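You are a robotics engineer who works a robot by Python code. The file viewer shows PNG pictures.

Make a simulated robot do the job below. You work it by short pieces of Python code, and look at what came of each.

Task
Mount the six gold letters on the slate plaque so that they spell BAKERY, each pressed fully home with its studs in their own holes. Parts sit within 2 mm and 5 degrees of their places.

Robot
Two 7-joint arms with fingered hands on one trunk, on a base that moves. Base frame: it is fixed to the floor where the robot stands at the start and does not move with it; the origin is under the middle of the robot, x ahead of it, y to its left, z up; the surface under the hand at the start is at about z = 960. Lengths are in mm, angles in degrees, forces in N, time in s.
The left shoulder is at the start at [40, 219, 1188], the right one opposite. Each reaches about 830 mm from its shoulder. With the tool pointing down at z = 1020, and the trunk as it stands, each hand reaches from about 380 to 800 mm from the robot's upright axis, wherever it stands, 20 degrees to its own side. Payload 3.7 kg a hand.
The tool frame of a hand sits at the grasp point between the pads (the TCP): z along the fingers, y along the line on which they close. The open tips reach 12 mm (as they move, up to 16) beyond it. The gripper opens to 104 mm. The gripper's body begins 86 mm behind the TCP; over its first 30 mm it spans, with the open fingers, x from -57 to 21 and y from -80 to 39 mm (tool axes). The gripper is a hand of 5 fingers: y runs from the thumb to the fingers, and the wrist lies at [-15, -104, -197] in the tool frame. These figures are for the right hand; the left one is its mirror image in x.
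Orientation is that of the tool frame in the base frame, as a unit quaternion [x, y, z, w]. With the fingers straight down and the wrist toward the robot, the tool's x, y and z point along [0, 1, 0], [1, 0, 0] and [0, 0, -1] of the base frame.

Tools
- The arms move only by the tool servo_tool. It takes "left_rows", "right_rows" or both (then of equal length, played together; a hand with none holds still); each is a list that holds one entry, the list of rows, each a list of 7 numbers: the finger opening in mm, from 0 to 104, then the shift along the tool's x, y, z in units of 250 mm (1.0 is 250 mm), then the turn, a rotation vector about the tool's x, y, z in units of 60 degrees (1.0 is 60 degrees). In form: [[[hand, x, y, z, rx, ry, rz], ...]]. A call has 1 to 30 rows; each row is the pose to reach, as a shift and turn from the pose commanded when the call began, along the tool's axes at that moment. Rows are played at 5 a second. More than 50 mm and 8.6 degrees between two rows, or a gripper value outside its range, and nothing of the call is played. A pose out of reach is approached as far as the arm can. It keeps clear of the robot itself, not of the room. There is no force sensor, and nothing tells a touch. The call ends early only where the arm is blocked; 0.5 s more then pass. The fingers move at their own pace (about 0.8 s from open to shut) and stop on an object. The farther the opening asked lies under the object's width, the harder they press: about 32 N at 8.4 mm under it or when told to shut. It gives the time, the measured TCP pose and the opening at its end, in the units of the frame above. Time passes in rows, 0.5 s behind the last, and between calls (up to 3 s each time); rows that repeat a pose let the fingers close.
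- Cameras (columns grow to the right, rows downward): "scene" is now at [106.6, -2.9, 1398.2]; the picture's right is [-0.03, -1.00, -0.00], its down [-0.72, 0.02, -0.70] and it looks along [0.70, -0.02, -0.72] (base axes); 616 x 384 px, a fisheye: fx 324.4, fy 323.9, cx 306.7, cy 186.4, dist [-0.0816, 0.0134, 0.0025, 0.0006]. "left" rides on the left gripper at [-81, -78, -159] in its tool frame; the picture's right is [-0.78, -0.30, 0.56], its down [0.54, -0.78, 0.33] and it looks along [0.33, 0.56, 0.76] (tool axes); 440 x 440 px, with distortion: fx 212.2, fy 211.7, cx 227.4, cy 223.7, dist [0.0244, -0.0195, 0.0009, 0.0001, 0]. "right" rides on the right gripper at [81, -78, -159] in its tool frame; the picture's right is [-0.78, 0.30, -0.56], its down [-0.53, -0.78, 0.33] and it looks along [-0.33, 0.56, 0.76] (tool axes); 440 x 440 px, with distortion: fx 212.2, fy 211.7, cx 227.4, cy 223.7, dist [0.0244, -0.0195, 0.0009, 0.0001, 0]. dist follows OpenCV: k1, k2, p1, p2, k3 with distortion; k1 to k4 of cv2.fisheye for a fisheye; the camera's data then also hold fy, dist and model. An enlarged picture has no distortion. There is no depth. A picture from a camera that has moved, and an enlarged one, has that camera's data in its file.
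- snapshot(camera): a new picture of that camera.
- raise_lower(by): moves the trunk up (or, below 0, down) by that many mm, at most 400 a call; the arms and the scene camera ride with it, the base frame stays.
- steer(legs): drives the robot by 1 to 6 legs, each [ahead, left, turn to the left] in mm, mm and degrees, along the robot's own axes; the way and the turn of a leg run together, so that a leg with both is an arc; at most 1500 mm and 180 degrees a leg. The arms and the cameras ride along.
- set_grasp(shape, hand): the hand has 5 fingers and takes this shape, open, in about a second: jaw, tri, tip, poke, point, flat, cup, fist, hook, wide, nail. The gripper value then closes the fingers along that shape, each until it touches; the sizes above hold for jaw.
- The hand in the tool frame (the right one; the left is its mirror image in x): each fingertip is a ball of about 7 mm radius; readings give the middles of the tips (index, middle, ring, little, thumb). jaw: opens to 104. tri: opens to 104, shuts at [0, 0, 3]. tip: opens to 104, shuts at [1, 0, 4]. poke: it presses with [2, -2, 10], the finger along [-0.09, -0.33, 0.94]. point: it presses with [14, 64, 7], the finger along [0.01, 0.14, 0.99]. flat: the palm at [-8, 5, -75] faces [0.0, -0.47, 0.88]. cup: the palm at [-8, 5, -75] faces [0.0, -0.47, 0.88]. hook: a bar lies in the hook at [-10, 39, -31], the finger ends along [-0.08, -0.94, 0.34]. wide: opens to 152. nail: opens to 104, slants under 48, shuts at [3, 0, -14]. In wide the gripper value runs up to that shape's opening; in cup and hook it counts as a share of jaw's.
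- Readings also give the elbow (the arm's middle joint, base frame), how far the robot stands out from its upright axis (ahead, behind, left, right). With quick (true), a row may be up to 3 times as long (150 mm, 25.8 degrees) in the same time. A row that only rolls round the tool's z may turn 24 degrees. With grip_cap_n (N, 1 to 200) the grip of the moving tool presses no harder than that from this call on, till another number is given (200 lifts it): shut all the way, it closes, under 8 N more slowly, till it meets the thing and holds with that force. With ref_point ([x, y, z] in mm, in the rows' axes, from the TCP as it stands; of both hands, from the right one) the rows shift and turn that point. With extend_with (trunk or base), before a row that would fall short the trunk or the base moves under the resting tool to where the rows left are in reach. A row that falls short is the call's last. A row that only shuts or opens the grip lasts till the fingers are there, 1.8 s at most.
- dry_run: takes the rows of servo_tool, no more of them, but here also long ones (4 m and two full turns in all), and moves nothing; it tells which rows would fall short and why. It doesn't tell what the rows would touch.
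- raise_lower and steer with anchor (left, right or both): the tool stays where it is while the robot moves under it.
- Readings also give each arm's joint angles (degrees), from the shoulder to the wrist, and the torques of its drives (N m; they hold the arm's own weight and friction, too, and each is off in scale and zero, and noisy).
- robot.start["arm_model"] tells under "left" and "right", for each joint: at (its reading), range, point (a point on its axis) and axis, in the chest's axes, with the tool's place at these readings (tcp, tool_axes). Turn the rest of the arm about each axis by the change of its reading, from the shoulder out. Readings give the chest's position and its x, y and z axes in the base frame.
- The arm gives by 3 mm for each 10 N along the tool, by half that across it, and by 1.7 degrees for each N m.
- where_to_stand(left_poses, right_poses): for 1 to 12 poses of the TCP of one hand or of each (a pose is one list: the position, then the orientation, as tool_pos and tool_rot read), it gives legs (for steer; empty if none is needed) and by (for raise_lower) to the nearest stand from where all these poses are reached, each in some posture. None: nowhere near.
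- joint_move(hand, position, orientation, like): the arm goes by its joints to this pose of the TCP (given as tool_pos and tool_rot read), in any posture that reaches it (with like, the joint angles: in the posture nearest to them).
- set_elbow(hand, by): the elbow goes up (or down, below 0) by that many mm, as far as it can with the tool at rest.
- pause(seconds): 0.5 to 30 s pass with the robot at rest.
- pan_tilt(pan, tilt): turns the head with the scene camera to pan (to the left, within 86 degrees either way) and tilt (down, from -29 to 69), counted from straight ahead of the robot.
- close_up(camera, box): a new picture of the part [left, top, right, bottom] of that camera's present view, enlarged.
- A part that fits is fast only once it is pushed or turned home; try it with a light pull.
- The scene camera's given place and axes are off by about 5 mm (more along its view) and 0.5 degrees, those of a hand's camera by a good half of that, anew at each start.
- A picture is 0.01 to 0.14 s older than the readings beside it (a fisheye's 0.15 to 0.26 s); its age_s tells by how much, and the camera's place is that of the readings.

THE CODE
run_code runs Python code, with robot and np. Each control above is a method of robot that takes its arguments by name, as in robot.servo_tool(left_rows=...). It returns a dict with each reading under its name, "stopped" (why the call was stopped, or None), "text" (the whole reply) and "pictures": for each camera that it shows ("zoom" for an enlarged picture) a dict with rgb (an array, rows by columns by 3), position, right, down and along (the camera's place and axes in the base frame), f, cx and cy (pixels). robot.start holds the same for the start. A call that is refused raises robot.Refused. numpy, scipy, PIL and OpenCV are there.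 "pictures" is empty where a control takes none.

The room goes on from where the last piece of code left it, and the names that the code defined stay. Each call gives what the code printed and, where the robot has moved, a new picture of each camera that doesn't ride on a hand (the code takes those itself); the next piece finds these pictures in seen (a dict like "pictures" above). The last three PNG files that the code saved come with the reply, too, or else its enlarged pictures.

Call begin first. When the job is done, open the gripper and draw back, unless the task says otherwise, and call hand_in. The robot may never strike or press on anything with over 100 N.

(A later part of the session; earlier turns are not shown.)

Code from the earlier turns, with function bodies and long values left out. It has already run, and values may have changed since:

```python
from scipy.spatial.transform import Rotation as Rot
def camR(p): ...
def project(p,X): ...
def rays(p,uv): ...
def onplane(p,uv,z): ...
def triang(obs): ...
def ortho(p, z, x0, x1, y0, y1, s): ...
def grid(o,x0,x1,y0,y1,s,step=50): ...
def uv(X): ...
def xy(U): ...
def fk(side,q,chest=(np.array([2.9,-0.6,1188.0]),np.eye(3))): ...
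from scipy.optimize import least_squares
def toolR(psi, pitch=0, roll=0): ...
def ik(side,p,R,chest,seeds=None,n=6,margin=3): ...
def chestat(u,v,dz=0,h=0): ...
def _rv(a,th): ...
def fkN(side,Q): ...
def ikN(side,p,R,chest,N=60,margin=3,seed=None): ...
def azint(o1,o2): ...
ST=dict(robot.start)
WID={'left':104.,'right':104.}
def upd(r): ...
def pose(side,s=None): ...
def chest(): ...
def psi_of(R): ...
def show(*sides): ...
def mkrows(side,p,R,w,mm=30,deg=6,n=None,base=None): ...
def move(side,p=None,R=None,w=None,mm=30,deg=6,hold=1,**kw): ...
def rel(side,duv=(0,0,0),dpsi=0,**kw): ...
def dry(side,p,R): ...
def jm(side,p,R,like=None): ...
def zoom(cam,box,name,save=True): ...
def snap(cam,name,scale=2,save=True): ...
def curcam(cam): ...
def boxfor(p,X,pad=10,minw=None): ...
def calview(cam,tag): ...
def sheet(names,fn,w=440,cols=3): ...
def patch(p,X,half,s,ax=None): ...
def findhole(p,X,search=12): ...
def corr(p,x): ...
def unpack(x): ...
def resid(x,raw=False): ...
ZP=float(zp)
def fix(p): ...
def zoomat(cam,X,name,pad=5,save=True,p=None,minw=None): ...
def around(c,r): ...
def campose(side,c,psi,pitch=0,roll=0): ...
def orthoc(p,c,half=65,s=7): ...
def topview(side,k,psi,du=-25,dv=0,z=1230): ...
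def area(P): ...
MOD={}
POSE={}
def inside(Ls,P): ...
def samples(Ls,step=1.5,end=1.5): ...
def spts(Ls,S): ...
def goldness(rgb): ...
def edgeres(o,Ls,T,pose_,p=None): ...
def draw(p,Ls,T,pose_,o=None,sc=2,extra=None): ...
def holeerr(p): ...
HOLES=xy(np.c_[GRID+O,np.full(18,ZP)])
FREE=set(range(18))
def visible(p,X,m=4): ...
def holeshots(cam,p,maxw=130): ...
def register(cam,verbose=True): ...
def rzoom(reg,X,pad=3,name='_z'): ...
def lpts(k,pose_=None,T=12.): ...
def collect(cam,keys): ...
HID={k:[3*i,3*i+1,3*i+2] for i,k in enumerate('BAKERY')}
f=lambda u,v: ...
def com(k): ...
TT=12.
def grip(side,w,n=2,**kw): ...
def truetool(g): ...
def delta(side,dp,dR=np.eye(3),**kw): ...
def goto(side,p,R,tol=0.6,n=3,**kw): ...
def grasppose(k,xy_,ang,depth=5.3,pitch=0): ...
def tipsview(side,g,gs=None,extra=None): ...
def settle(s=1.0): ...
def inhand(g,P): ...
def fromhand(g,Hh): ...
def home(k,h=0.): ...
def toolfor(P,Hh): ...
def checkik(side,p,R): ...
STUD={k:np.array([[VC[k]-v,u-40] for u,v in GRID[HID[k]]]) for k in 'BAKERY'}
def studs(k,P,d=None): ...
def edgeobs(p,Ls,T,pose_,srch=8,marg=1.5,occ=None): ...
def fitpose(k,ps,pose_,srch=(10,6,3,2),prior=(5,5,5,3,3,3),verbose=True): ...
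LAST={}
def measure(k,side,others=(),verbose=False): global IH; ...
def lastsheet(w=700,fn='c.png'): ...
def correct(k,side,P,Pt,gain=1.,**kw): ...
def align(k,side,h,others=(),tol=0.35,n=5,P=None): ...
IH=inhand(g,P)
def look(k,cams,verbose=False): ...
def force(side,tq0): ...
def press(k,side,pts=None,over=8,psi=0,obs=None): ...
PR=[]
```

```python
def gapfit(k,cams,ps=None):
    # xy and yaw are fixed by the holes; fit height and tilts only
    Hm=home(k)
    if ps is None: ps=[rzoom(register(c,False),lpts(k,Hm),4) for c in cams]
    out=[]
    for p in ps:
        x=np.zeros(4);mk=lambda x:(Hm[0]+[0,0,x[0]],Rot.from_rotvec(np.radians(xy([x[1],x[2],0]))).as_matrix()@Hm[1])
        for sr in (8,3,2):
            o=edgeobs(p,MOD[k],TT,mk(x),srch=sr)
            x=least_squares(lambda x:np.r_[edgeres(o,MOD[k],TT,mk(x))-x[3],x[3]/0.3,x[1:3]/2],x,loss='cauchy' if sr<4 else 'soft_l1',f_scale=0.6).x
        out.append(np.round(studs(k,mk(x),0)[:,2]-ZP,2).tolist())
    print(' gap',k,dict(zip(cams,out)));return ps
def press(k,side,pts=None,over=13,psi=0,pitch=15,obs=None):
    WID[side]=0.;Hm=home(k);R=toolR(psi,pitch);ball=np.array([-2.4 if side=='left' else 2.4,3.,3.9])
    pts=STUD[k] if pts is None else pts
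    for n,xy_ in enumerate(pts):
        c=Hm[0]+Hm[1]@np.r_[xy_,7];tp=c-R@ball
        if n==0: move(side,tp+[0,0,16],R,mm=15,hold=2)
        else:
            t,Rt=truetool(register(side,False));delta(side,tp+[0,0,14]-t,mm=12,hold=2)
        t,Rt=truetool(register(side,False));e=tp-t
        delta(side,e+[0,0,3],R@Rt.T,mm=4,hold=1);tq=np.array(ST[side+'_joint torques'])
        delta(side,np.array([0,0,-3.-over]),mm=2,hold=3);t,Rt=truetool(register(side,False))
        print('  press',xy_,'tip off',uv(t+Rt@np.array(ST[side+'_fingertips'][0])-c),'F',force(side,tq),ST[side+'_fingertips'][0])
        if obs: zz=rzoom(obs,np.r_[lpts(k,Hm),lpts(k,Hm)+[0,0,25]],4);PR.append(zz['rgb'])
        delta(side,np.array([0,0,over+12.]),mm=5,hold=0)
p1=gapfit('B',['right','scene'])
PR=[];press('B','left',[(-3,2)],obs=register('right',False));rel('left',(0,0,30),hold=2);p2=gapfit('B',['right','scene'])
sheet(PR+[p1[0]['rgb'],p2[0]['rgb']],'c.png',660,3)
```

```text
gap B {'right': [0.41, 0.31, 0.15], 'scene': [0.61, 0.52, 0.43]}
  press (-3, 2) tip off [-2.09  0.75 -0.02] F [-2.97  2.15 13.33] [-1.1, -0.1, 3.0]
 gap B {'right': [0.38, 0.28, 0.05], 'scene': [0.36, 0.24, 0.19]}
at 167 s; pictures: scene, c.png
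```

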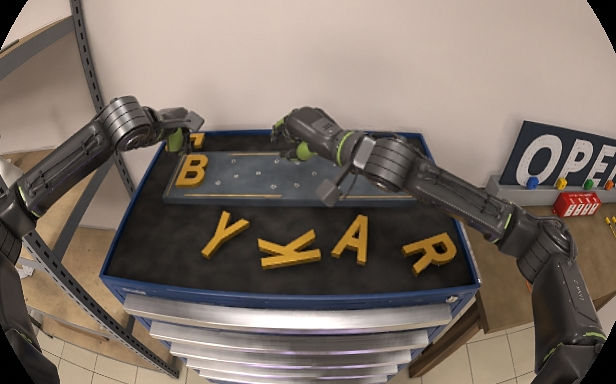

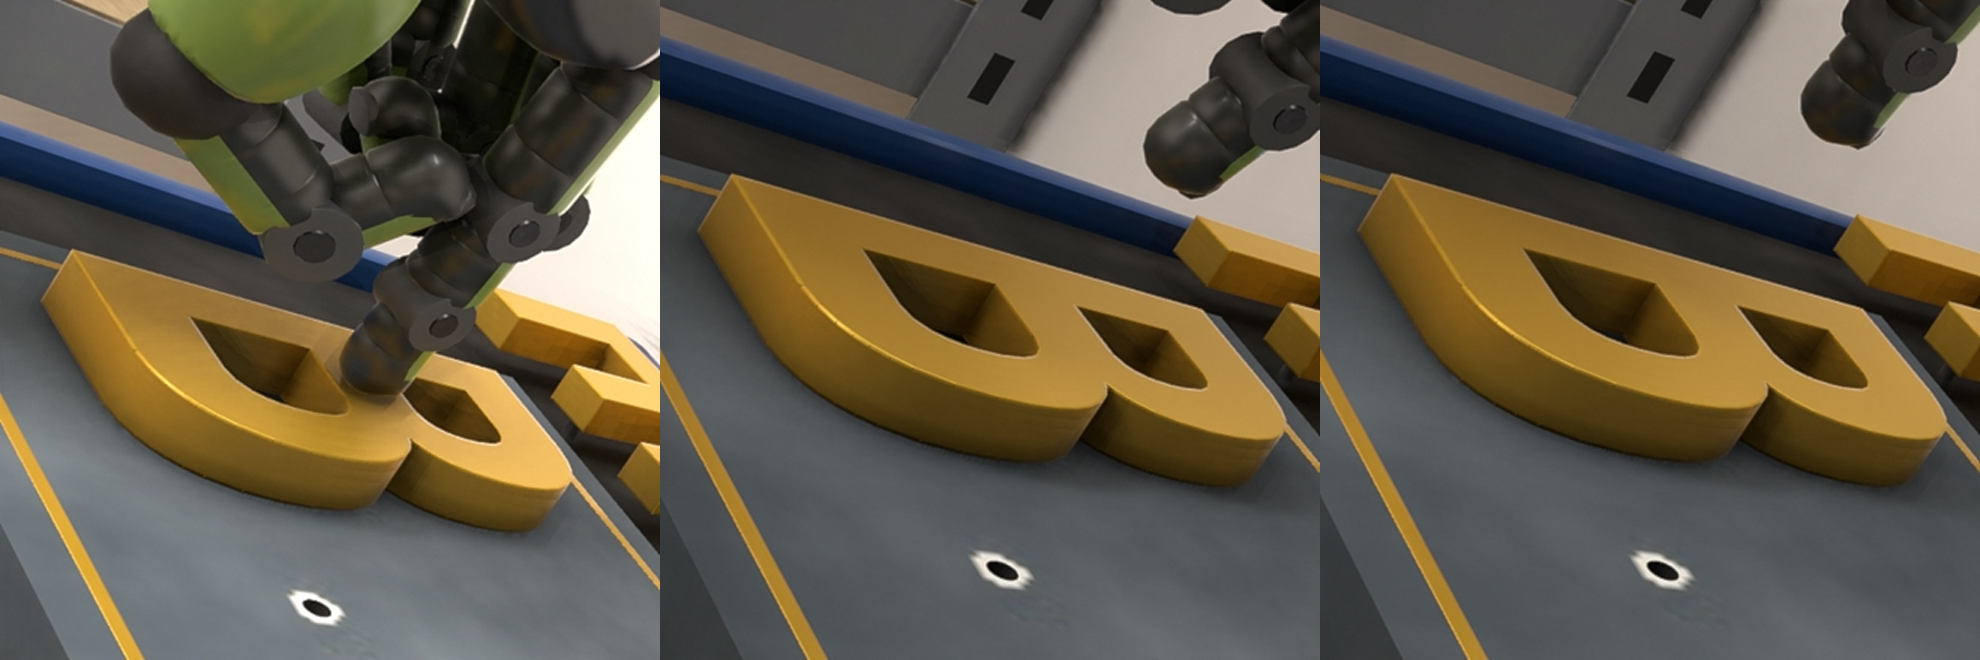

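```python
rel('left',(0,0,15));upd(robot.set_grasp(shape='tri',hand='left'));grip('left',104,3)
POSE['B']=home('B');gp,gR=grasppose('B',(-11,0),0,depth=3.5)
move('left',gp+[0,0,22],gR,mm=15,hold=2);g=goto('left',gp+[0,0,22],gR,tol=1.0,n=2)
t,R=truetool(g);delta('left',gp-t,mm=5,hold=2);t,R=truetool(register('left',False));print(uv(t-gp))
grip('left',88,5);print(ST['left_width']);tq=np.array(ST['left_joint torques']);t0,_=truetool(register('left',False));gapfit('B',['right'])
for i in range(2):
    rel('left',(0,0,2.5),mm=1,hold=3);t,R=truetool(register('left',False));print(uv(t-t0),force('left',tq));p2=gapfit('B',['right'])
sheet([p2[0]['rgb']],'c.png',700,1)
```

```text
goto err [-0.05 -0.34  0.25] [0.42 0.22 0.05] holes 4
  goto err [-0.01 -0.26 -0.62] [-0.03 -0.31  0.02] holes 4
[0.25 0.25 0.26]
91.4
 gap B {'right': [0.27, 0.21, 0.17]}
[ 0.03 -0.    0.37] [-1.77 -0.31 -3.98]
 gap B {'right': [0.25, 0.21, 0.15]}
[0.52 0.03 4.46] [-1.33 -0.29 -1.79]
 gap B {'right': [4.69, 4.23, 4.67]}
at 184 s; pictures: scene, c.png
```

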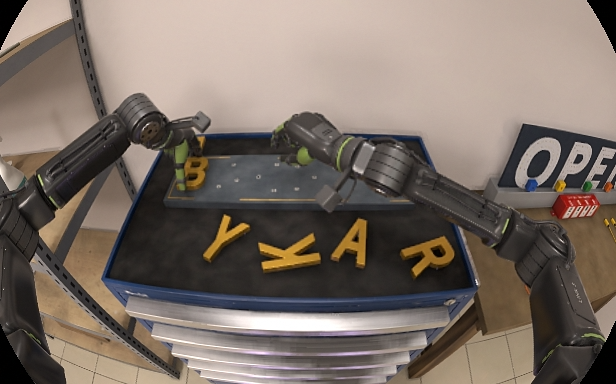

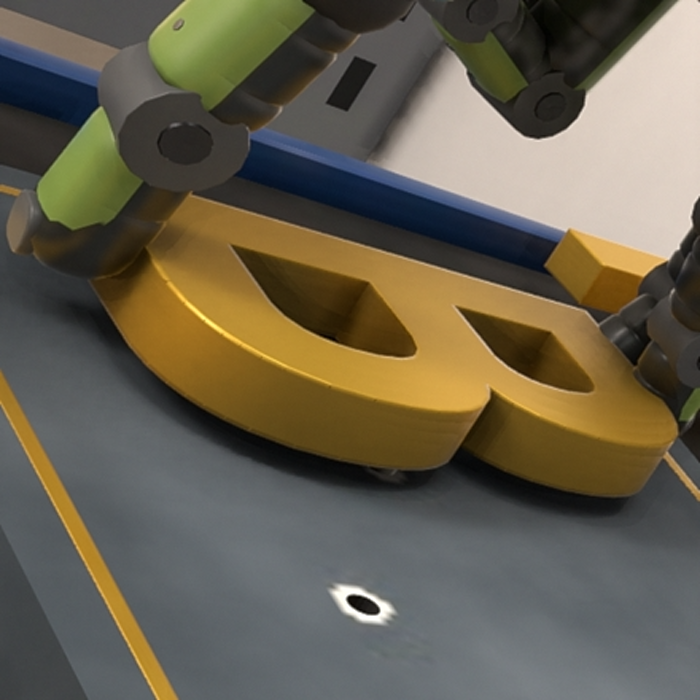

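```python
for i in range(8):
    rel('left',(0,0,-1.2),mm=0.6,hold=3);t,R=truetool(register('left',False));print('cmd %.1f'%(5-1.2*(i+1)),uv(t-t0),force('left',tq));p2=gapfit('B',['right'])
sheet([p2[0]['rgb']],'c.png',700,1)
```

```text
cmd 3.8 [0.76 0.42 2.63] [-2.73 -0.15 -1.76]
 gap B {'right': [3.18, 3.06, 3.21]}
cmd 2.6 [ 0.23 -0.03  1.34] [-1.54  0.21 -1.91]
 gap B {'right': [1.53, 1.38, 0.97]}
cmd 1.4 [0.56 0.02 0.38] [-2.13 -0.07 -1.85]
 gap B {'right': [0.62, 0.46, 0.16]}
cmd 0.2 [ 0.12  0.24 -0.06] [-0.53 -0.92 -1.25]
 gap B {'right': [0.33, 0.19, -0.11]}
cmd -1.0 [0.29 0.18 0.04] [-1.52 -0.28  0.86]
 gap B {'right': [0.22, 0.14, -0.1]}
cmd -2.2 [ 0.51  0.16 -0.23] [-3.28  0.05  2.19]
 gap B {'right': [0.17, 0.14, -0.02]}
cmd -3.4 [ 0.79  0.03 -0.28] [-4.81  0.75  5.01]
 gap B {'right': [0.27, 0.22, 0.17]}
cmd -4.6 [ 0.95  0.01 -0.44] [-6.01  0.98  6.01]
 gap B {'right': [0.25, 0.19, 0.16]}
at 195 s; pictures: scene, c.png
```

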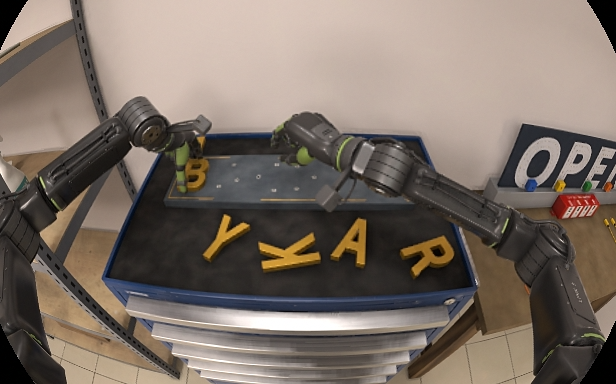

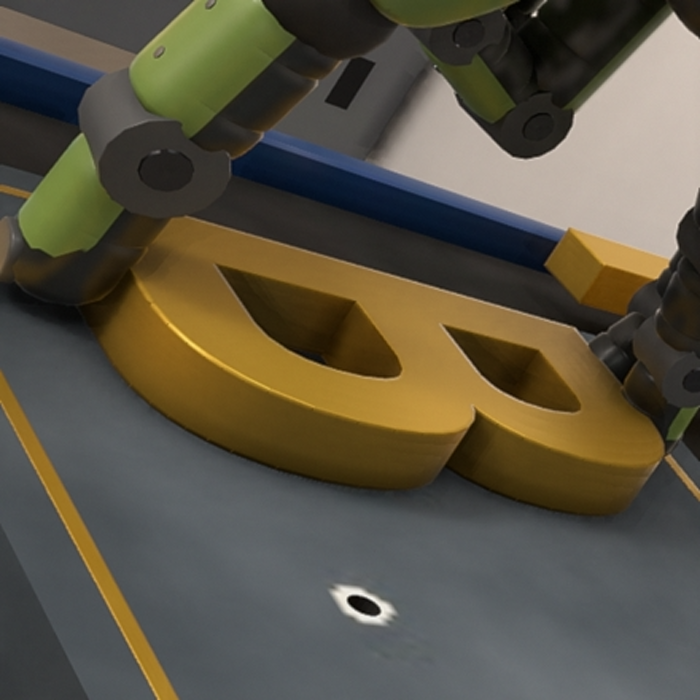

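```python
rel('left',(0,0,4.4),mm=2,hold=1);grip('left',104,4);rel('left',(0,0,15),mm=4);rel('left',(0,0,35),mm=12)
upd(robot.set_grasp(shape='poke',hand='left'));gapfit('B',['right'])
PR=[];press('B','left',[(-3,3)],over=22,pitch=20,obs=register('right',False));rel('left',(0,0,40),hold=2);p2=gapfit('B',['right','scene'])
sheet(PR+[p2[0]['rgb']],'c.png',600,2)
```

```text
 gap B {'right': [0.36, 0.28, 0.06]}
  press (-3, 3) tip off [-2.43  0.22 -1.27] F [-4.1   3.17 21.85] [-2.2, 0.0, 3.0]
 gap B {'right': [0.36, 0.26, 0.08], 'scene': [0.19, -0.09, -0.12]}
at 215 s; pictures: scene, c.png
```

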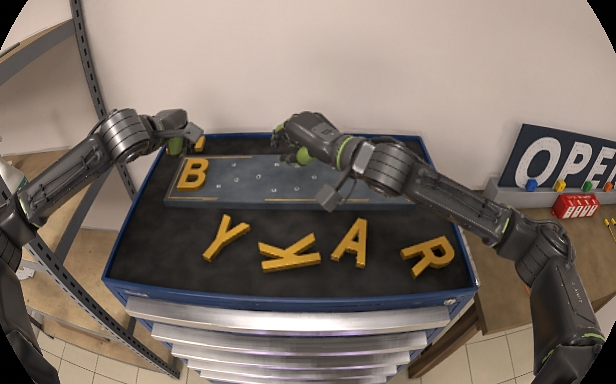

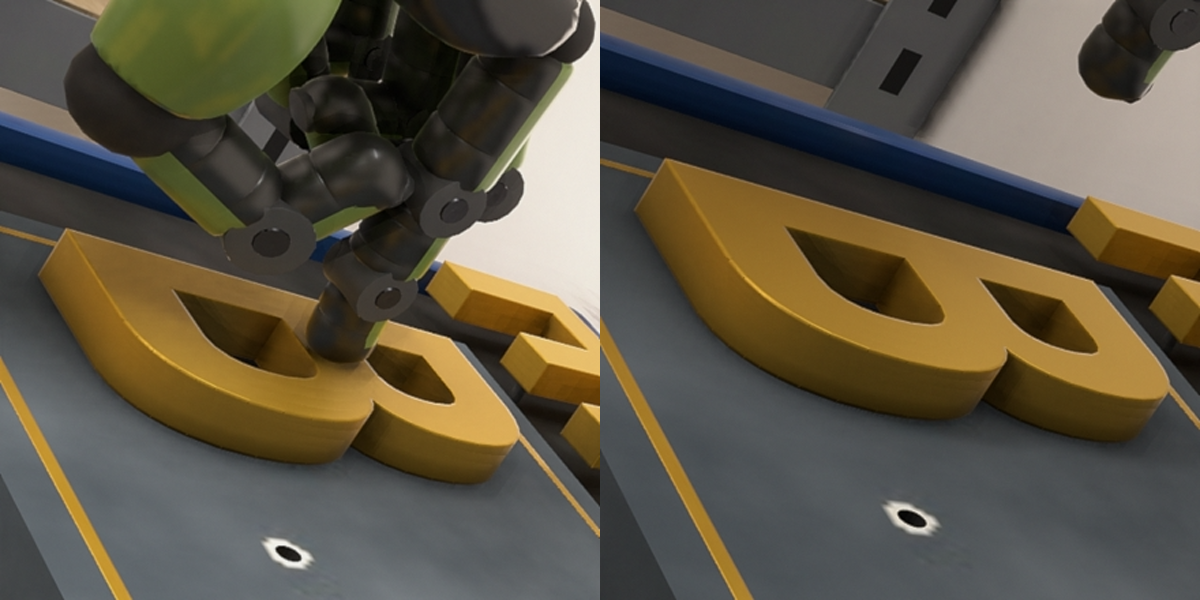

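```python
def sdist(Ls,P):
    P=np.atleast_2d(P);d=np.full(len(P),1e9)
    for l in Ls:
        for a,b in zip(l,np.roll(l,-1,0)):
            t=np.clip((P-a)@(b-a)/((b-a)@(b-a)),0,1);d=np.minimum(d,np.linalg.norm(P-a-t[:,None]*(b-a),axis=1))
    return np.where(inside(Ls,P),-d,d)
def plan(k,c,ang,shape='tri',extra=12,reach=70):
    y=np.array([-np.sin(np.radians(ang)),np.cos(np.radians(ang))]);x=np.array([-y[1],y[0]]);c=np.array(c,float)
    s=np.arange(reach,-10,-0.1)
    def hit(o,d): return s[np.argmax(sdist(MOD[k],o+s[:,None]*d)<7)]
    offs=[-9,9] if shape=='tri' else [0]
    f=[hit(c+o*x,y) for o in offs];th=hit(c,-y);c2=c+y*(np.mean(f)-th)/2;w=np.mean(f)+th-14
    tips=np.array([c2+o*x+y*((w+extra)/2+7) for o in offs]+[c2-y*((w+extra)/2+7)])
    print(k,'centre',c2,'width %.1f'%w,'finger diff',np.round(np.array(f)-np.mean(f),1),'own clearance',sdist(MOD[k],tips)-7)
    for nm,Pk,oth in [('pick',POSE[k],{j:POSE[j] for j in POSE if j!=k}),('place',home(k),{j:home(j) for j in POSE if j!=k})]:
        W=np.c_[tips,np.zeros(len(tips))]@Pk[1].T+Pk[0]
        cl={j:np.round(sdist(MOD[j],((W-Pj[0])@Pj[1])[:,:2])-7,1).tolist() for j,Pj in oth.items()}
        print('  ',nm,{j:v for j,v in cl.items() if min(v)<25})
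    return c2,w
plan('A',(0,-4),-77.5);plan('K',(-10,6),-90);plan('Y',(0,0),0,'tip');plan('Y',(0,-22),90);plan('R',(-20,0),0,extra=9);plan('R',(0,14),90);plan('E',(0,0.5),90);plan('E',(-5,0),0,extra=9)
rel('left',(-60,0,40));move('right',xy([610,-20,1110]),toolR(35,35));move('right',xy([560,-200,1130]),toolR(10,15));show()
```

```text
A centre [-1.22 -4.27] width 39.9 finger diff [0. 0.] own clearance [5.95 5.91 5.36]
   pick {}
   place {'K': [11.3, 15.1, 77.6], 'B': [78.0, 77.3, 11.7]}
K centre [-10.7   6. ] width 36.2 finger diff [-0.2  0.2] own clearance [5.51 4.86 5.94]
   pick {}
   place {'A': [72.5, 76.4, 13.7]}
Y centre [  0. -12.] width 71.2 finger diff [0.] own clearance [2.05 5.99]
   pick {}
   place {}
Y centre [  0.07 -22.  ] width 14.5 finger diff [ 0. -0.] own clearance [5.89 5.98 5.92]
   pick {}
   place {}
R centre [-20.    -0.07] width 94.9 finger diff [ 0. -0.] own clearance [4.43 4.53 4.48]
   pick {}
   place {'E': [39.6, 22.4, 29.4]}
R centre [-1.82 14.  ] width 53.9 finger diff [ 0. -0.] own clearance [5.91 6.   5.93]
   pick {}
   place {'Y': [88.9, 94.8, 17.1], 'E': [9.3, 10.0, 88.7]}
E centre [-2.15  0.5 ] width 46.7 finger diff [0. 0.] own clearance [5.93 5.9  5.98]
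   pick {}
   place {'K': [25.6, 21.8, 90.7], 'R': [82.7, 82.8, 10.1]}
E centre [-5.  0.] width 95.4 finger diff [0. 0.] own clearance [4.44 4.46 4.49]
   pick {}
   place {}
left uvz [ 592.98  313.63 1092.1 ] psi 0.01 zdir [ 34.2  -0.3 -94. ] w 0.1 q [ 86.  62. -74. 118.  46. -70.  61.] elb [ 248.  555. 1181.]
right uvz [ 560.11 -200.04 1129.  ] psi 10.17 zdir [ 25.2   4.7 -96.6] w 12.0 q [ 89.  68. -68. 117.  66. -68.  41.] elb [ 218. -439. 1200.]
at 220 s; pictures: scene
```

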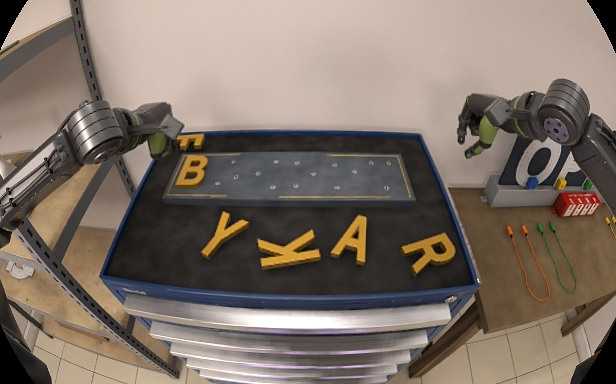

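```python
upd(robot.set_grasp(shape='tri',hand='left'));grip('left',56,3)
gp,gR=grasppose('A',(-1.22,-4.27),-77.5,depth=4.3)
checkik('left',gp,gR);t_,R_=home('A');checkik('left',t_,toolR(-77.5))
move('left',xy([530,150,1080]),toolR(-50));show('left')
print(dry('left',gp+[0,0,40],gR)[:150])
move('left',gp+[0,0,40],gR,hold=2);show('left')
g=goto('left',gp+[0,0,22],gR,tol=1.0,n=2,mm=8);look('A',['left','scene']);gs=LAST['gs'][1]
sheet(tipsview('left',g,gs),'c.png',700,2)
```

```text
ik err 0.0 [ 78.  15. -76.  86.  96. -68. -32.] elbow [ 390.  350. 1131.]
ik err 0.0 [ 84.  30. -77.  54. 111. -74. -58.] elbow [ 367.  429. 1167.]
left uvz [ 529.54  150.56 1080.6 ] psi -50.18 zdir [   0.2    0.1 -100. ] w 55.4 q [ 89.  42. -73. 106.  85. -70.  15.] elb [ 334.  484. 1201.]
every row is in reach
left fingertips at the last pose, as now bent (base frame): [[447.0, -170.0, 1017.0], [461.0, -176.0, 1017.0], [494.0, -144.0, 1
left uvz [ 488.68  -11.31 1020.6 ] psi -97.74 zdir [  -0.4    0.4 -100. ] w 55.4 q [ 82.  15. -74.  86.  99. -70. -30.] elb [ 393.  347. 1159.]
  goto err [ -1.17   0.92 -17.31] [-0.25 -0.15  0.03] holes 4
  goto err [-0.05  0.59 -0.77] [ 0.3   0.23 -0.06] holes 2
 A gap at studs [-10.08 -10.38 -10.12] xy [-160.31 -245.39] psi -20.33 [189, 190]
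at 230 s; pictures: scene, c.png
```

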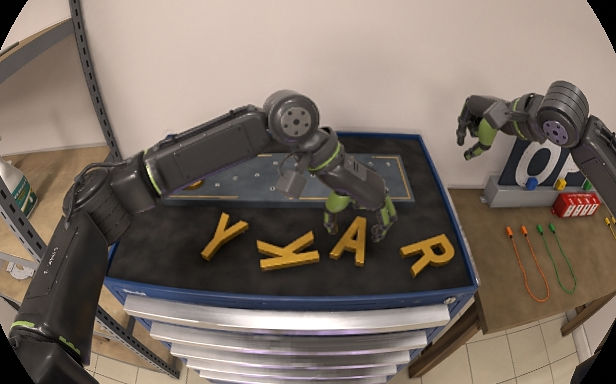

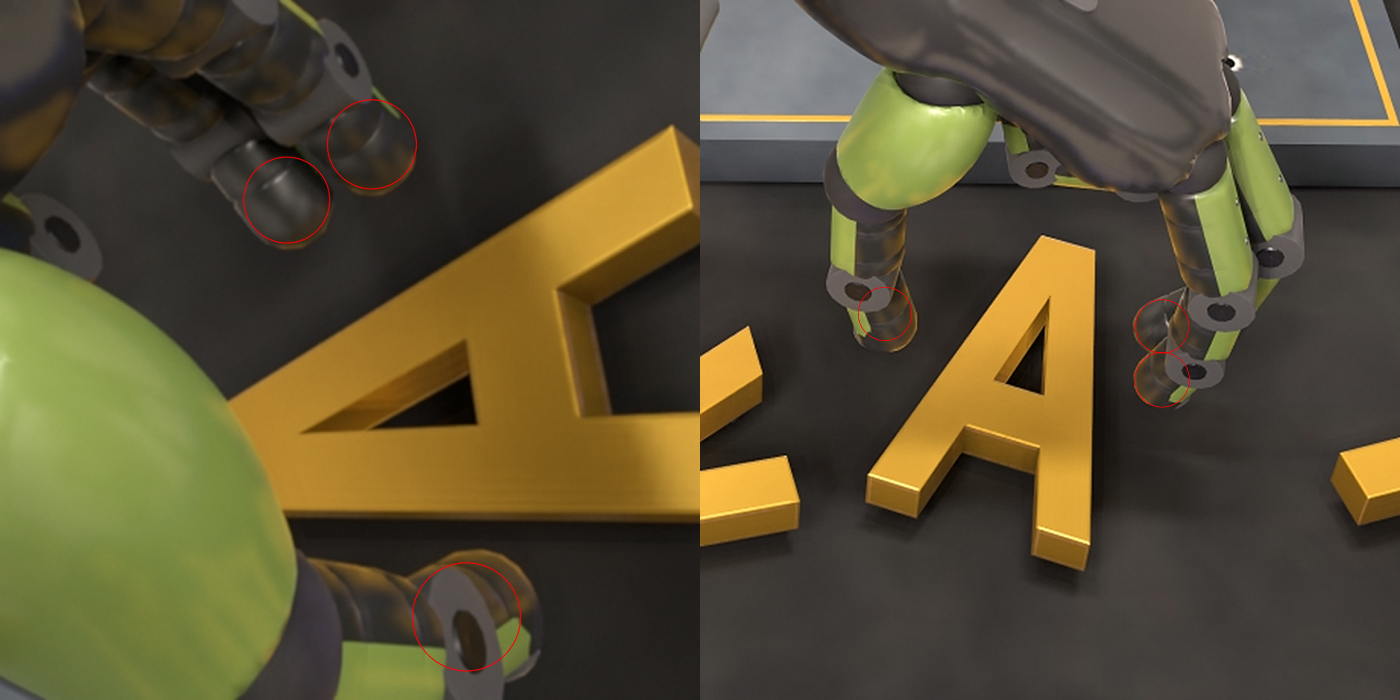

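```python
def takeit(k,side,gp,w,others=('scene',),cap=None):
    global IH
    t,R=truetool(register(side,False));delta(side,gp-t,mm=5,hold=2);t,R=truetool(register(side,False));print('at grasp, err',uv(t-gp))
    if abs(t[2]-gp[2])>1.0: delta(side,(gp-t)*[0,0,1],mm=5,hold=2)
    w0=WID[side];rows=[[float(a),0,0,0,0,0,0] for a in np.linspace(w0,w,5)[1:]]+[[float(w),0,0,0,0,0,0]]*3;WID[side]=float(w)
    upd(robot.servo_tool(**{side+'_rows':[rows]}));print('w',ST[side+'_width'],ST[side+'_fingertips'])
    IH=inhand(register(side,False),POSE[k]);return measure(k,side,others)
P=takeit('A','left',gp,31);lastsheet(620)
```

```text
at grasp, err [-1.66  0.59 -0.19]
w 35.4 [[-9.3, 26.1, 4.1], [8.7, 24.8, 2.2], [24.9, -4.4, -65.0], [37.4, -5.2, -70.0], [0.0, -24.1, 3.4]]
 A tip-hole [[-163.98, -256.66, -19.61], [-154.57, -236.3, -20.06], [-166.17, -240.73, -19.7]] psi -17.72 tilt [-0.1  0.5] ih [ 4.08  2.31 -0.76] [132, 157] holes [2, 6]
at 234 s; pictures: scene, c.png
```

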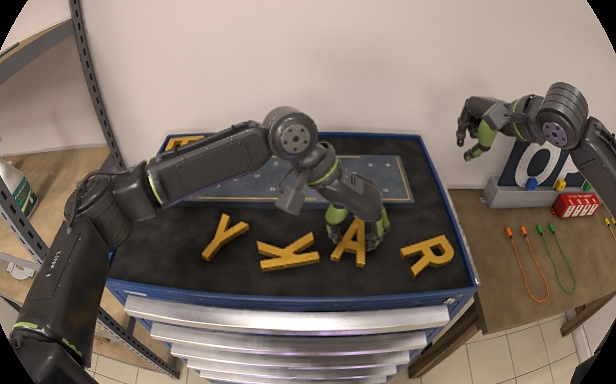

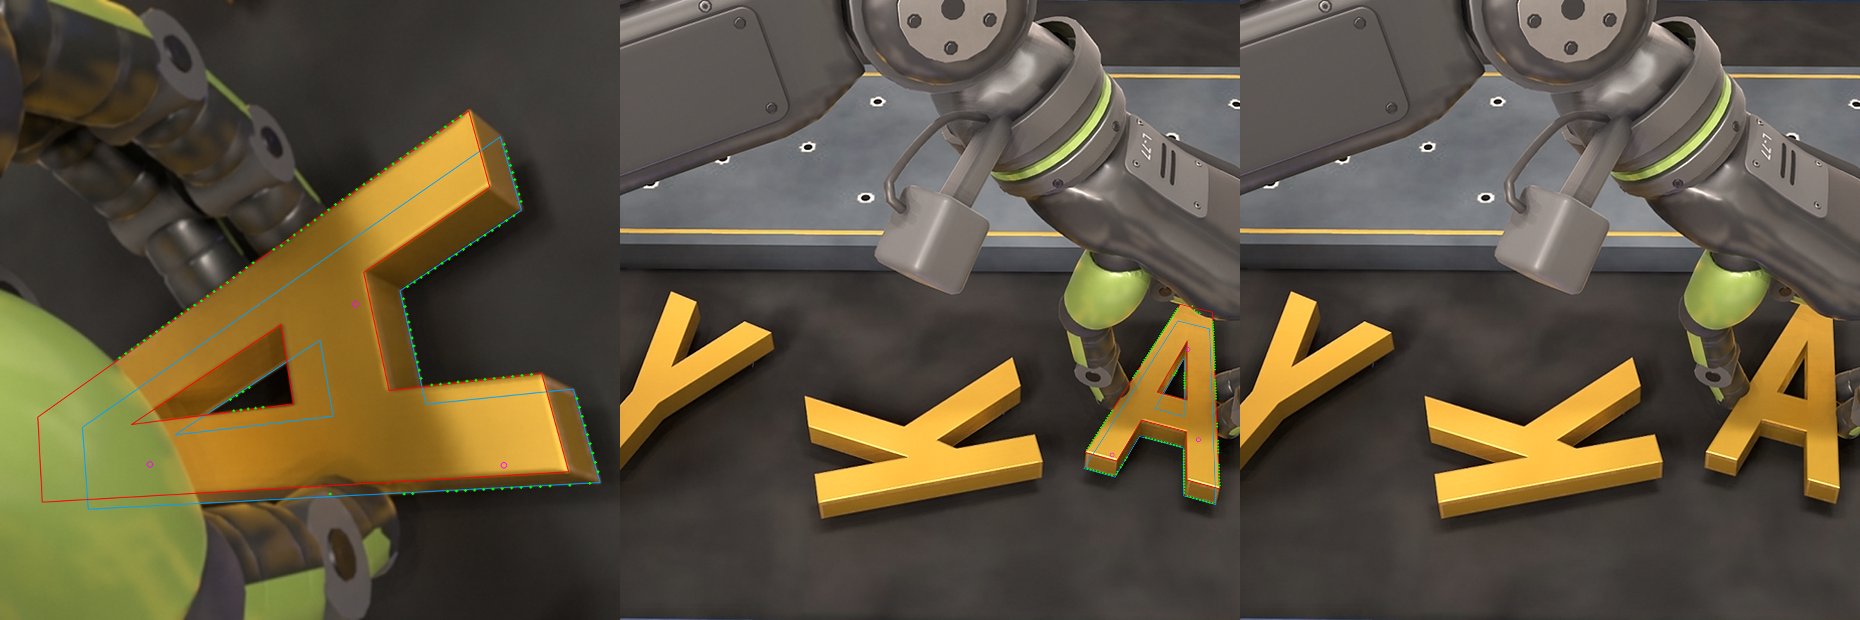

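```python
def measure(k,side,others=(),verbose=False):
    global IH
    g=register(side,verbose);P=fromhand(g,IH);ps=[rzoom(g,lpts(k,P),6)];gs=[g]
    near=np.linalg.norm(P[0]-home(k)[0])<30
    for c in others:
        go=register(c,verbose);gs.append(go);ps.append(rzoom(go,np.r_[lpts(k,P),studs(k,P),HOLES[HID[k]]] if near else np.r_[lpts(k,P),studs(k,P)],3))
    P,os_=fitpose(k,ps,P,verbose=verbose);IH=inhand(g,P);LAST.update(k=k,ps=ps,os=os_,P=P,g=g,gs=gs)
    e=uv(studs(k,P)-HOLES[HID[k]])
    print(' %s tip-hole'%k,np.round(e,2).tolist(),'psi %.2f'%psi_of(P[1]),'tilt',np.round(np.degrees(uv(P[1][:,2])[:2]),2),'ih',IH[0],[len(o['q']) for o in os_],'holes',[len({i for _,i,_ in a['obs']}) for a in gs])
    return P
rel('left',(0,0,20),mm=5);P=measure('A','left');rel('left',(0,0,45),mm=15)
t,R=toolfor(home('A',50),IH);move('left',t,R,mm=20,hold=2);show('left')
move('right',xy([590,-60,1100]),toolR(35,35));move('right',xy([585,25,1060]),toolR(45,45),hold=2);show('right')
P=measure('A','left',['right','scene']);correct('A','left',P,home('A',22),mm=8);P=measure('A','left',['right','scene']);lastsheet(700)
```

```text
A tip-hole [[-163.6, -255.19, 1.76], [-154.96, -236.04, 0.34], [-165.79, -240.29, 0.56]] psi -16.59 tilt [-1.32  0.02] ih [ 3.89  2.   -1.27] [146] holes [2]
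left uvz [ 649.29  230.77 1039.9 ] psi -81.21 zdir [  -2.3   -0.5 -100. ] w 35.2 q [ 85.  28. -67.  51. 106. -85. -59.] elb [ 373.  416. 1179.]
right uvz [ 586.75   25.43 1060.2 ] psi 45.25 zdir [ 50.4  49.6 -70.7] w 12.0 q [ 60.  48. -66. 114.  29. -22.  43.] elb [ 280. -376. 1093.]
 A tip-hole [[0.27, 0.64, 38.58], [0.27, 0.6, 39.83], [0.29, 0.61, 39.89]] psi 0.03 tilt [1.25 0.81] ih [ 3.5   1.93 -1.45] [133, 73, 168] holes [12, 15, 11]
 A tip-hole [[-0.47, -0.89, 12.77], [-0.54, -1.16, 13.22], [-0.41, -1.08, 12.92]] psi 0.22 tilt [ 0.27 -0.34] ih [ 3.48  1.77 -1.49] [139, 35, 182] holes [11, 14, 10]
at 246 s; pictures: scene, c.png
```

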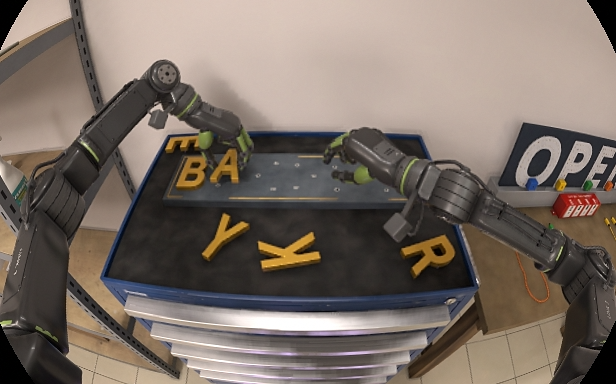

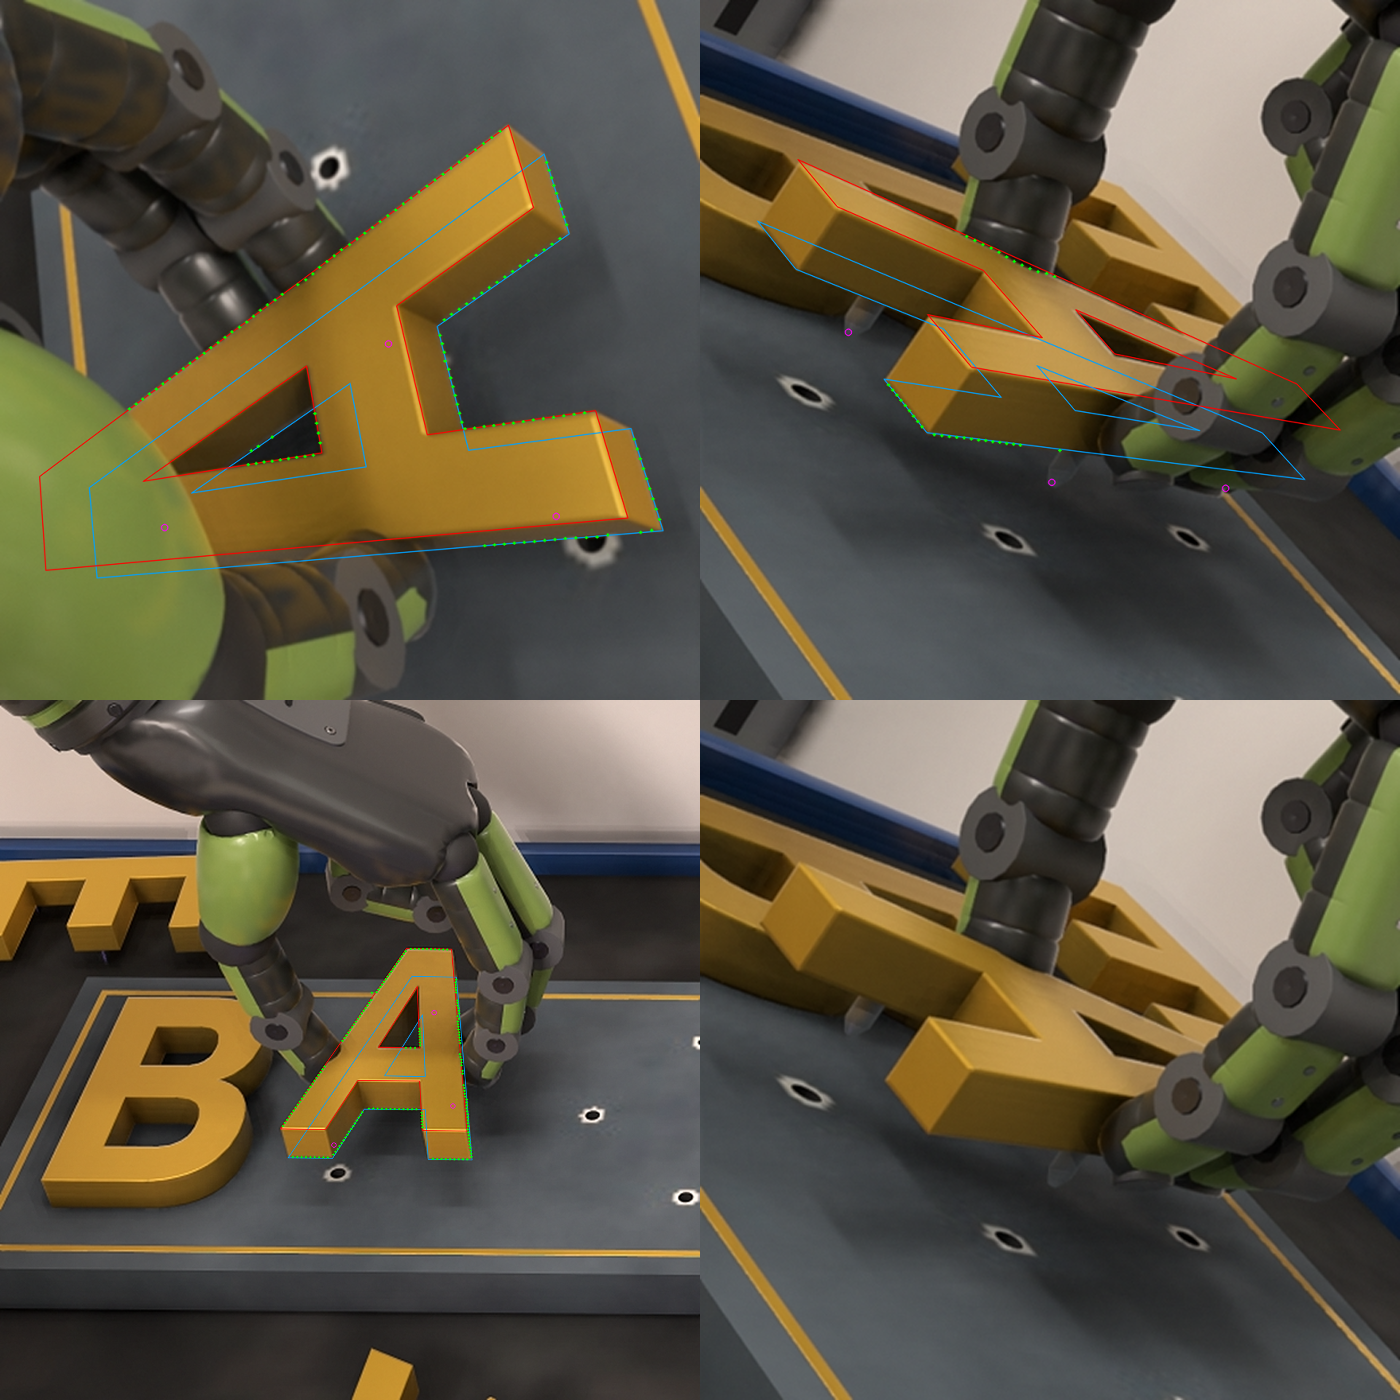

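```python
def approach(k,side,P,others,hs=(16,13.5,12),tol=0.6):
    for h in hs:
        Pt=home(k,h);correct(k,side,P,Pt,mm=2);P=measure(k,side,others)
    for i in range(4):
        e=studs(k,P)-HOLES[HID[k]]
        if np.linalg.norm(e[:,:2],axis=1).max()<tol: break
        Pt=home(k,hs[-1]);correct(k,side,P,Pt,gain=0.6,mm=2);P=measure(k,side,others)
    return P
P=approach('A','left',P,['right','scene']);lastsheet(600)
```

```text
A tip-hole [[-0.22, -0.13, 6.0], [-0.3, -0.41, 5.82], [-0.15, -0.33, 5.94]] psi 0.24 tilt [-0.11  0.14] ih [ 3.48  1.78 -1.51] [137, 59, 180] holes [10, 14, 9]
 A tip-hole [[0.54, -0.92, 3.51], [0.64, -0.55, 3.39], [0.46, -0.65, 3.52]] psi -0.31 tilt [-0.04  0.18] ih [ 3.6   1.93 -1.23] [129, 66, 177] holes [10, 13, 9]
 A tip-hole [[-0.41, 0.44, 1.26], [-0.42, 0.41, 1.45], [-0.4, 0.42, 1.32]] psi 0.03 tilt [ 0.11 -0.16] ih [ 3.55  1.97 -1.17] [137, 61, 180] holes [10, 13, 9]
 A tip-hole [[-0.16, 0.46, 2.23], [-0.19, 0.35, 2.33], [-0.14, 0.38, 2.19]] psi 0.09 tilt [ 0.02 -0.22] ih [ 3.53  1.77 -1.44] [138, 71, 177] holes [10, 13, 9]
at 250 s; pictures: scene, c.png
```

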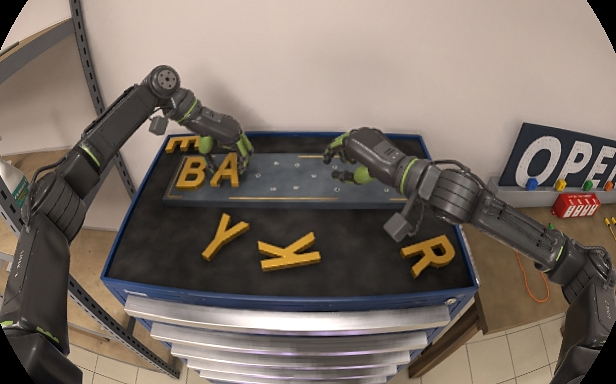

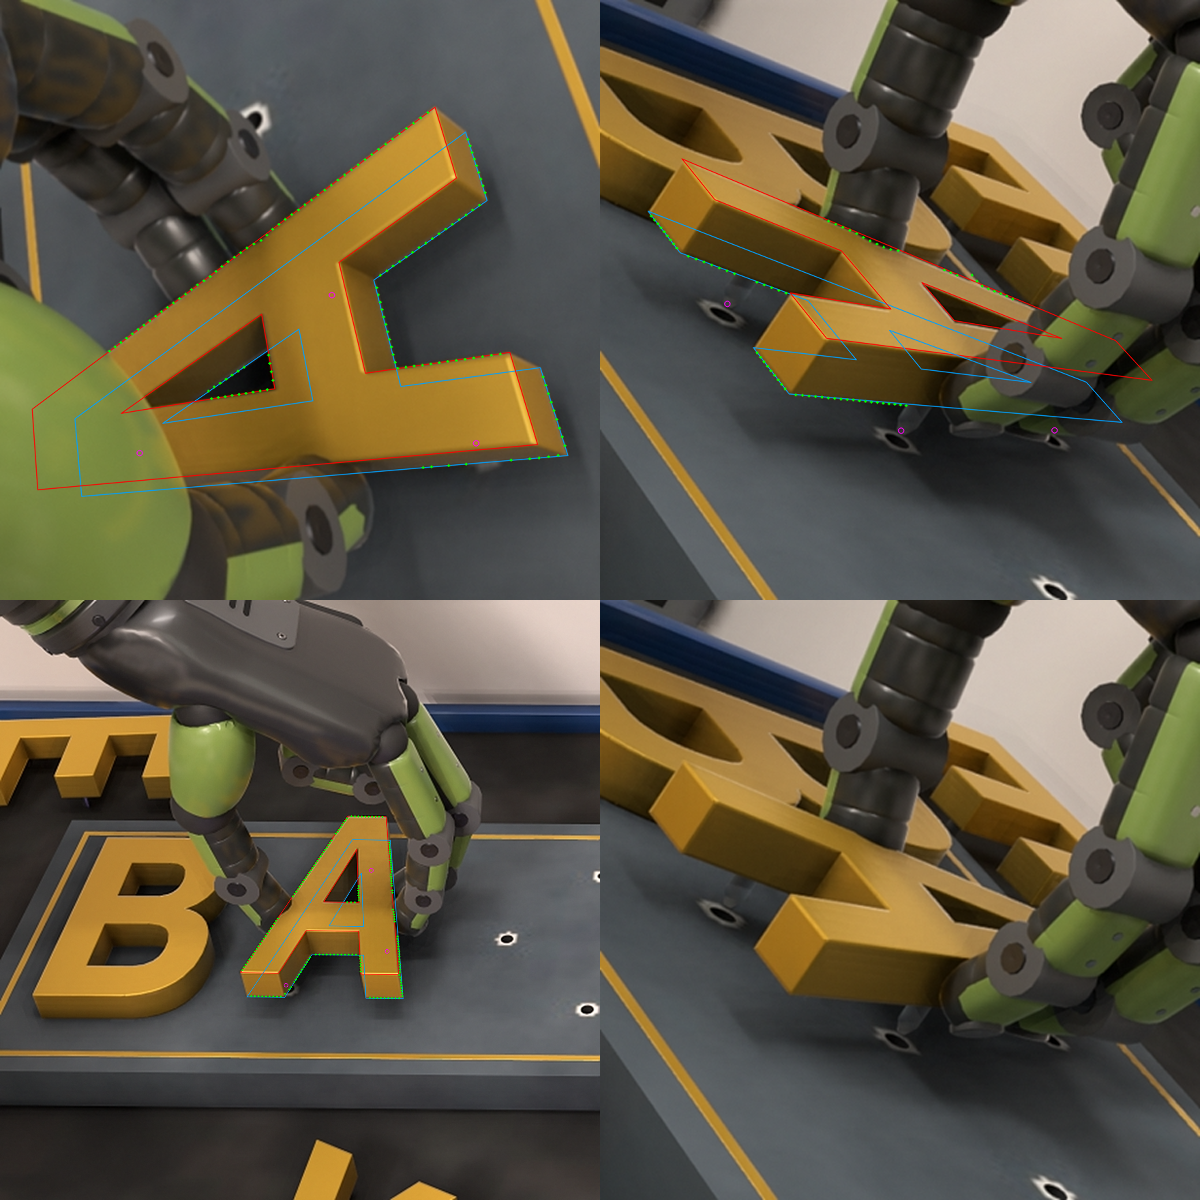

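```python
rel('left',(0,0,-5),mm=1.2,hold=3);P=measure('A','left',['right','scene'])
d=(studs('A',P)-HOLES[HID['A']])[:,2]
if d.max()<-1.5:
    rel('left',(0,0,-(10+d.mean())+0.5),mm=1.2,hold=3);P=measure('A','left',['right','scene'])
lastsheet(600)
```

```text
A tip-hole [[0.21, -0.09, -2.67], [0.28, 0.15, -2.76], [0.16, 0.09, -3.33]] psi -0.20 tilt [-0.41 -1.16] ih [ 3.75  2.18 -1.35] [130, 62, 182] holes [10, 11, 9]
 A tip-hole [[0.22, 0.34, -8.52], [0.2, 0.27, -8.28], [0.24, 0.29, -8.68]] psi 0.06 tilt [ 0.01 -0.64] ih [ 4.1   1.66 -1.24] [108, 60, 169] holes [10, 11, 9]
at 254 s; pictures: scene, c.png
```

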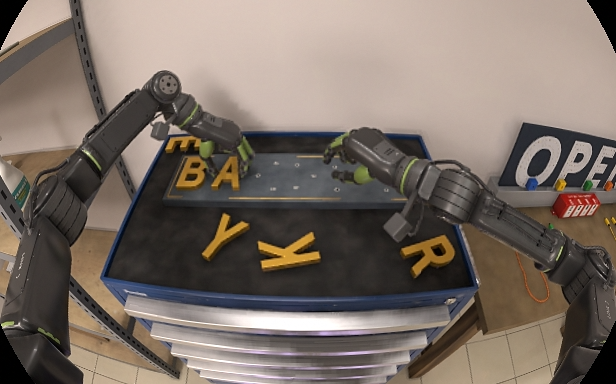

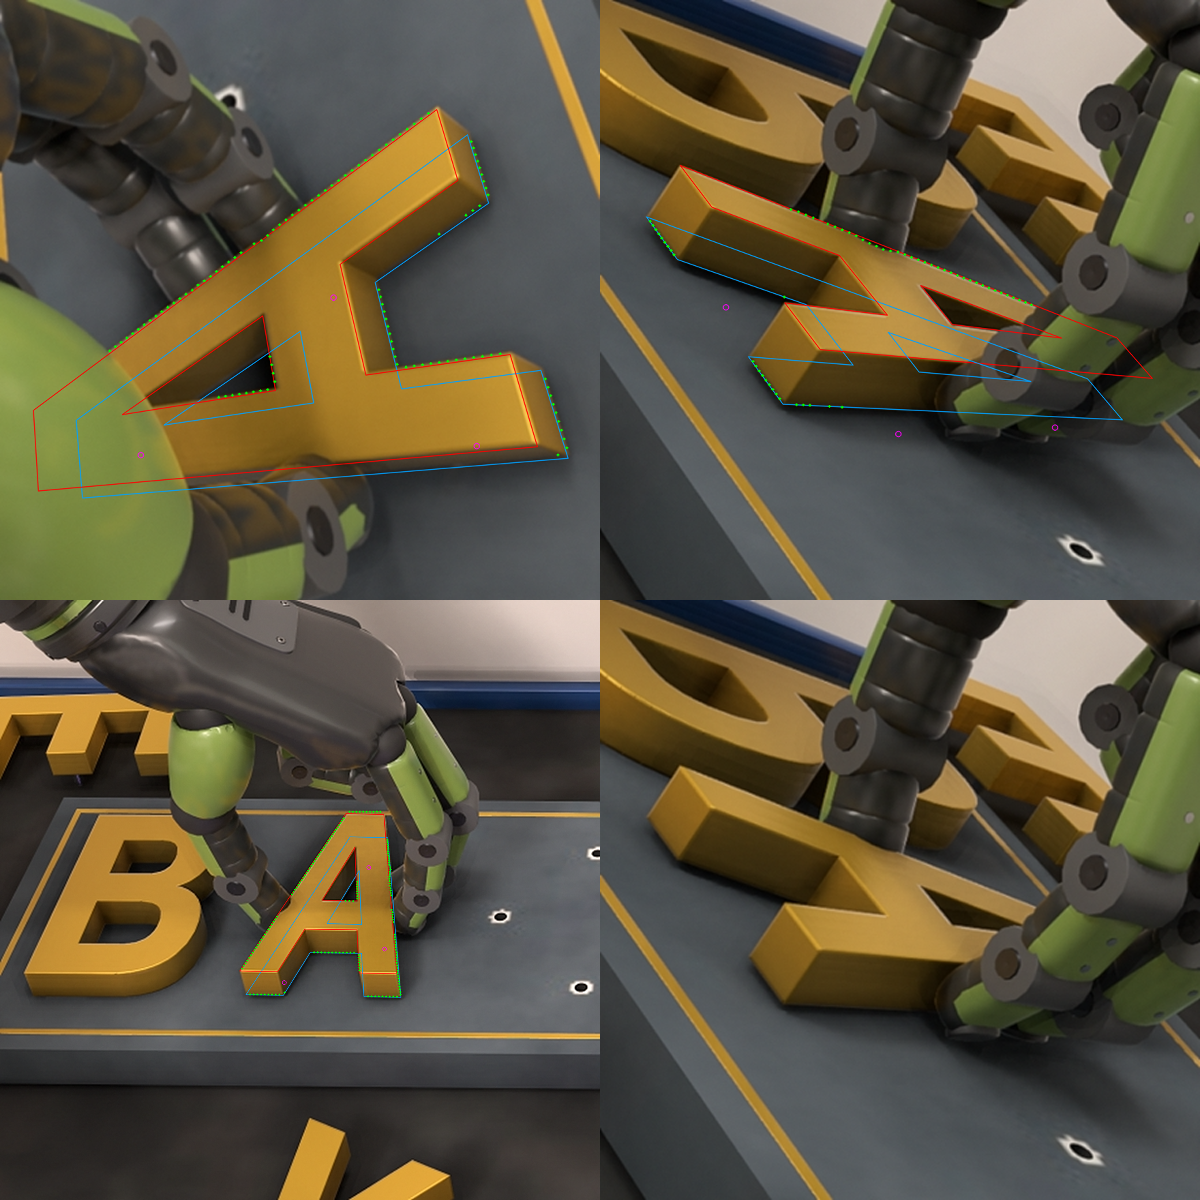

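```python
def letgo(k,side,w):
    rows=[[float(a),0,0,0,0,0,0] for a in np.linspace(WID[side],w,6)[1:]]+[[float(w),0,0,0,0,0,0]]*2;WID[side]=float(w)
    upd(robot.servo_tool(**{side+'_rows':[rows]}));print('w',ST[side+'_width'])
    rel(side,(0,0,16),mm=4,hold=0);rel(side,(0,0,40),mm=12,hold=2)
    for i in HID[k]: FREE.discard(i)
    POSE[k]=home(k)
rel('left',(0,0,-1),mm=1,hold=2);letgo('A','left',50);ps=gapfit('A',['right','scene']);sheet([p['rgb'] for p in ps],'c.png',600,2)
```

```text
w 41.0
 gap A {'right': [-0.18, -0.07, -0.15], 'scene': [0.33, 0.57, -1.95]}
at 260 s; pictures: scene, c.png
```

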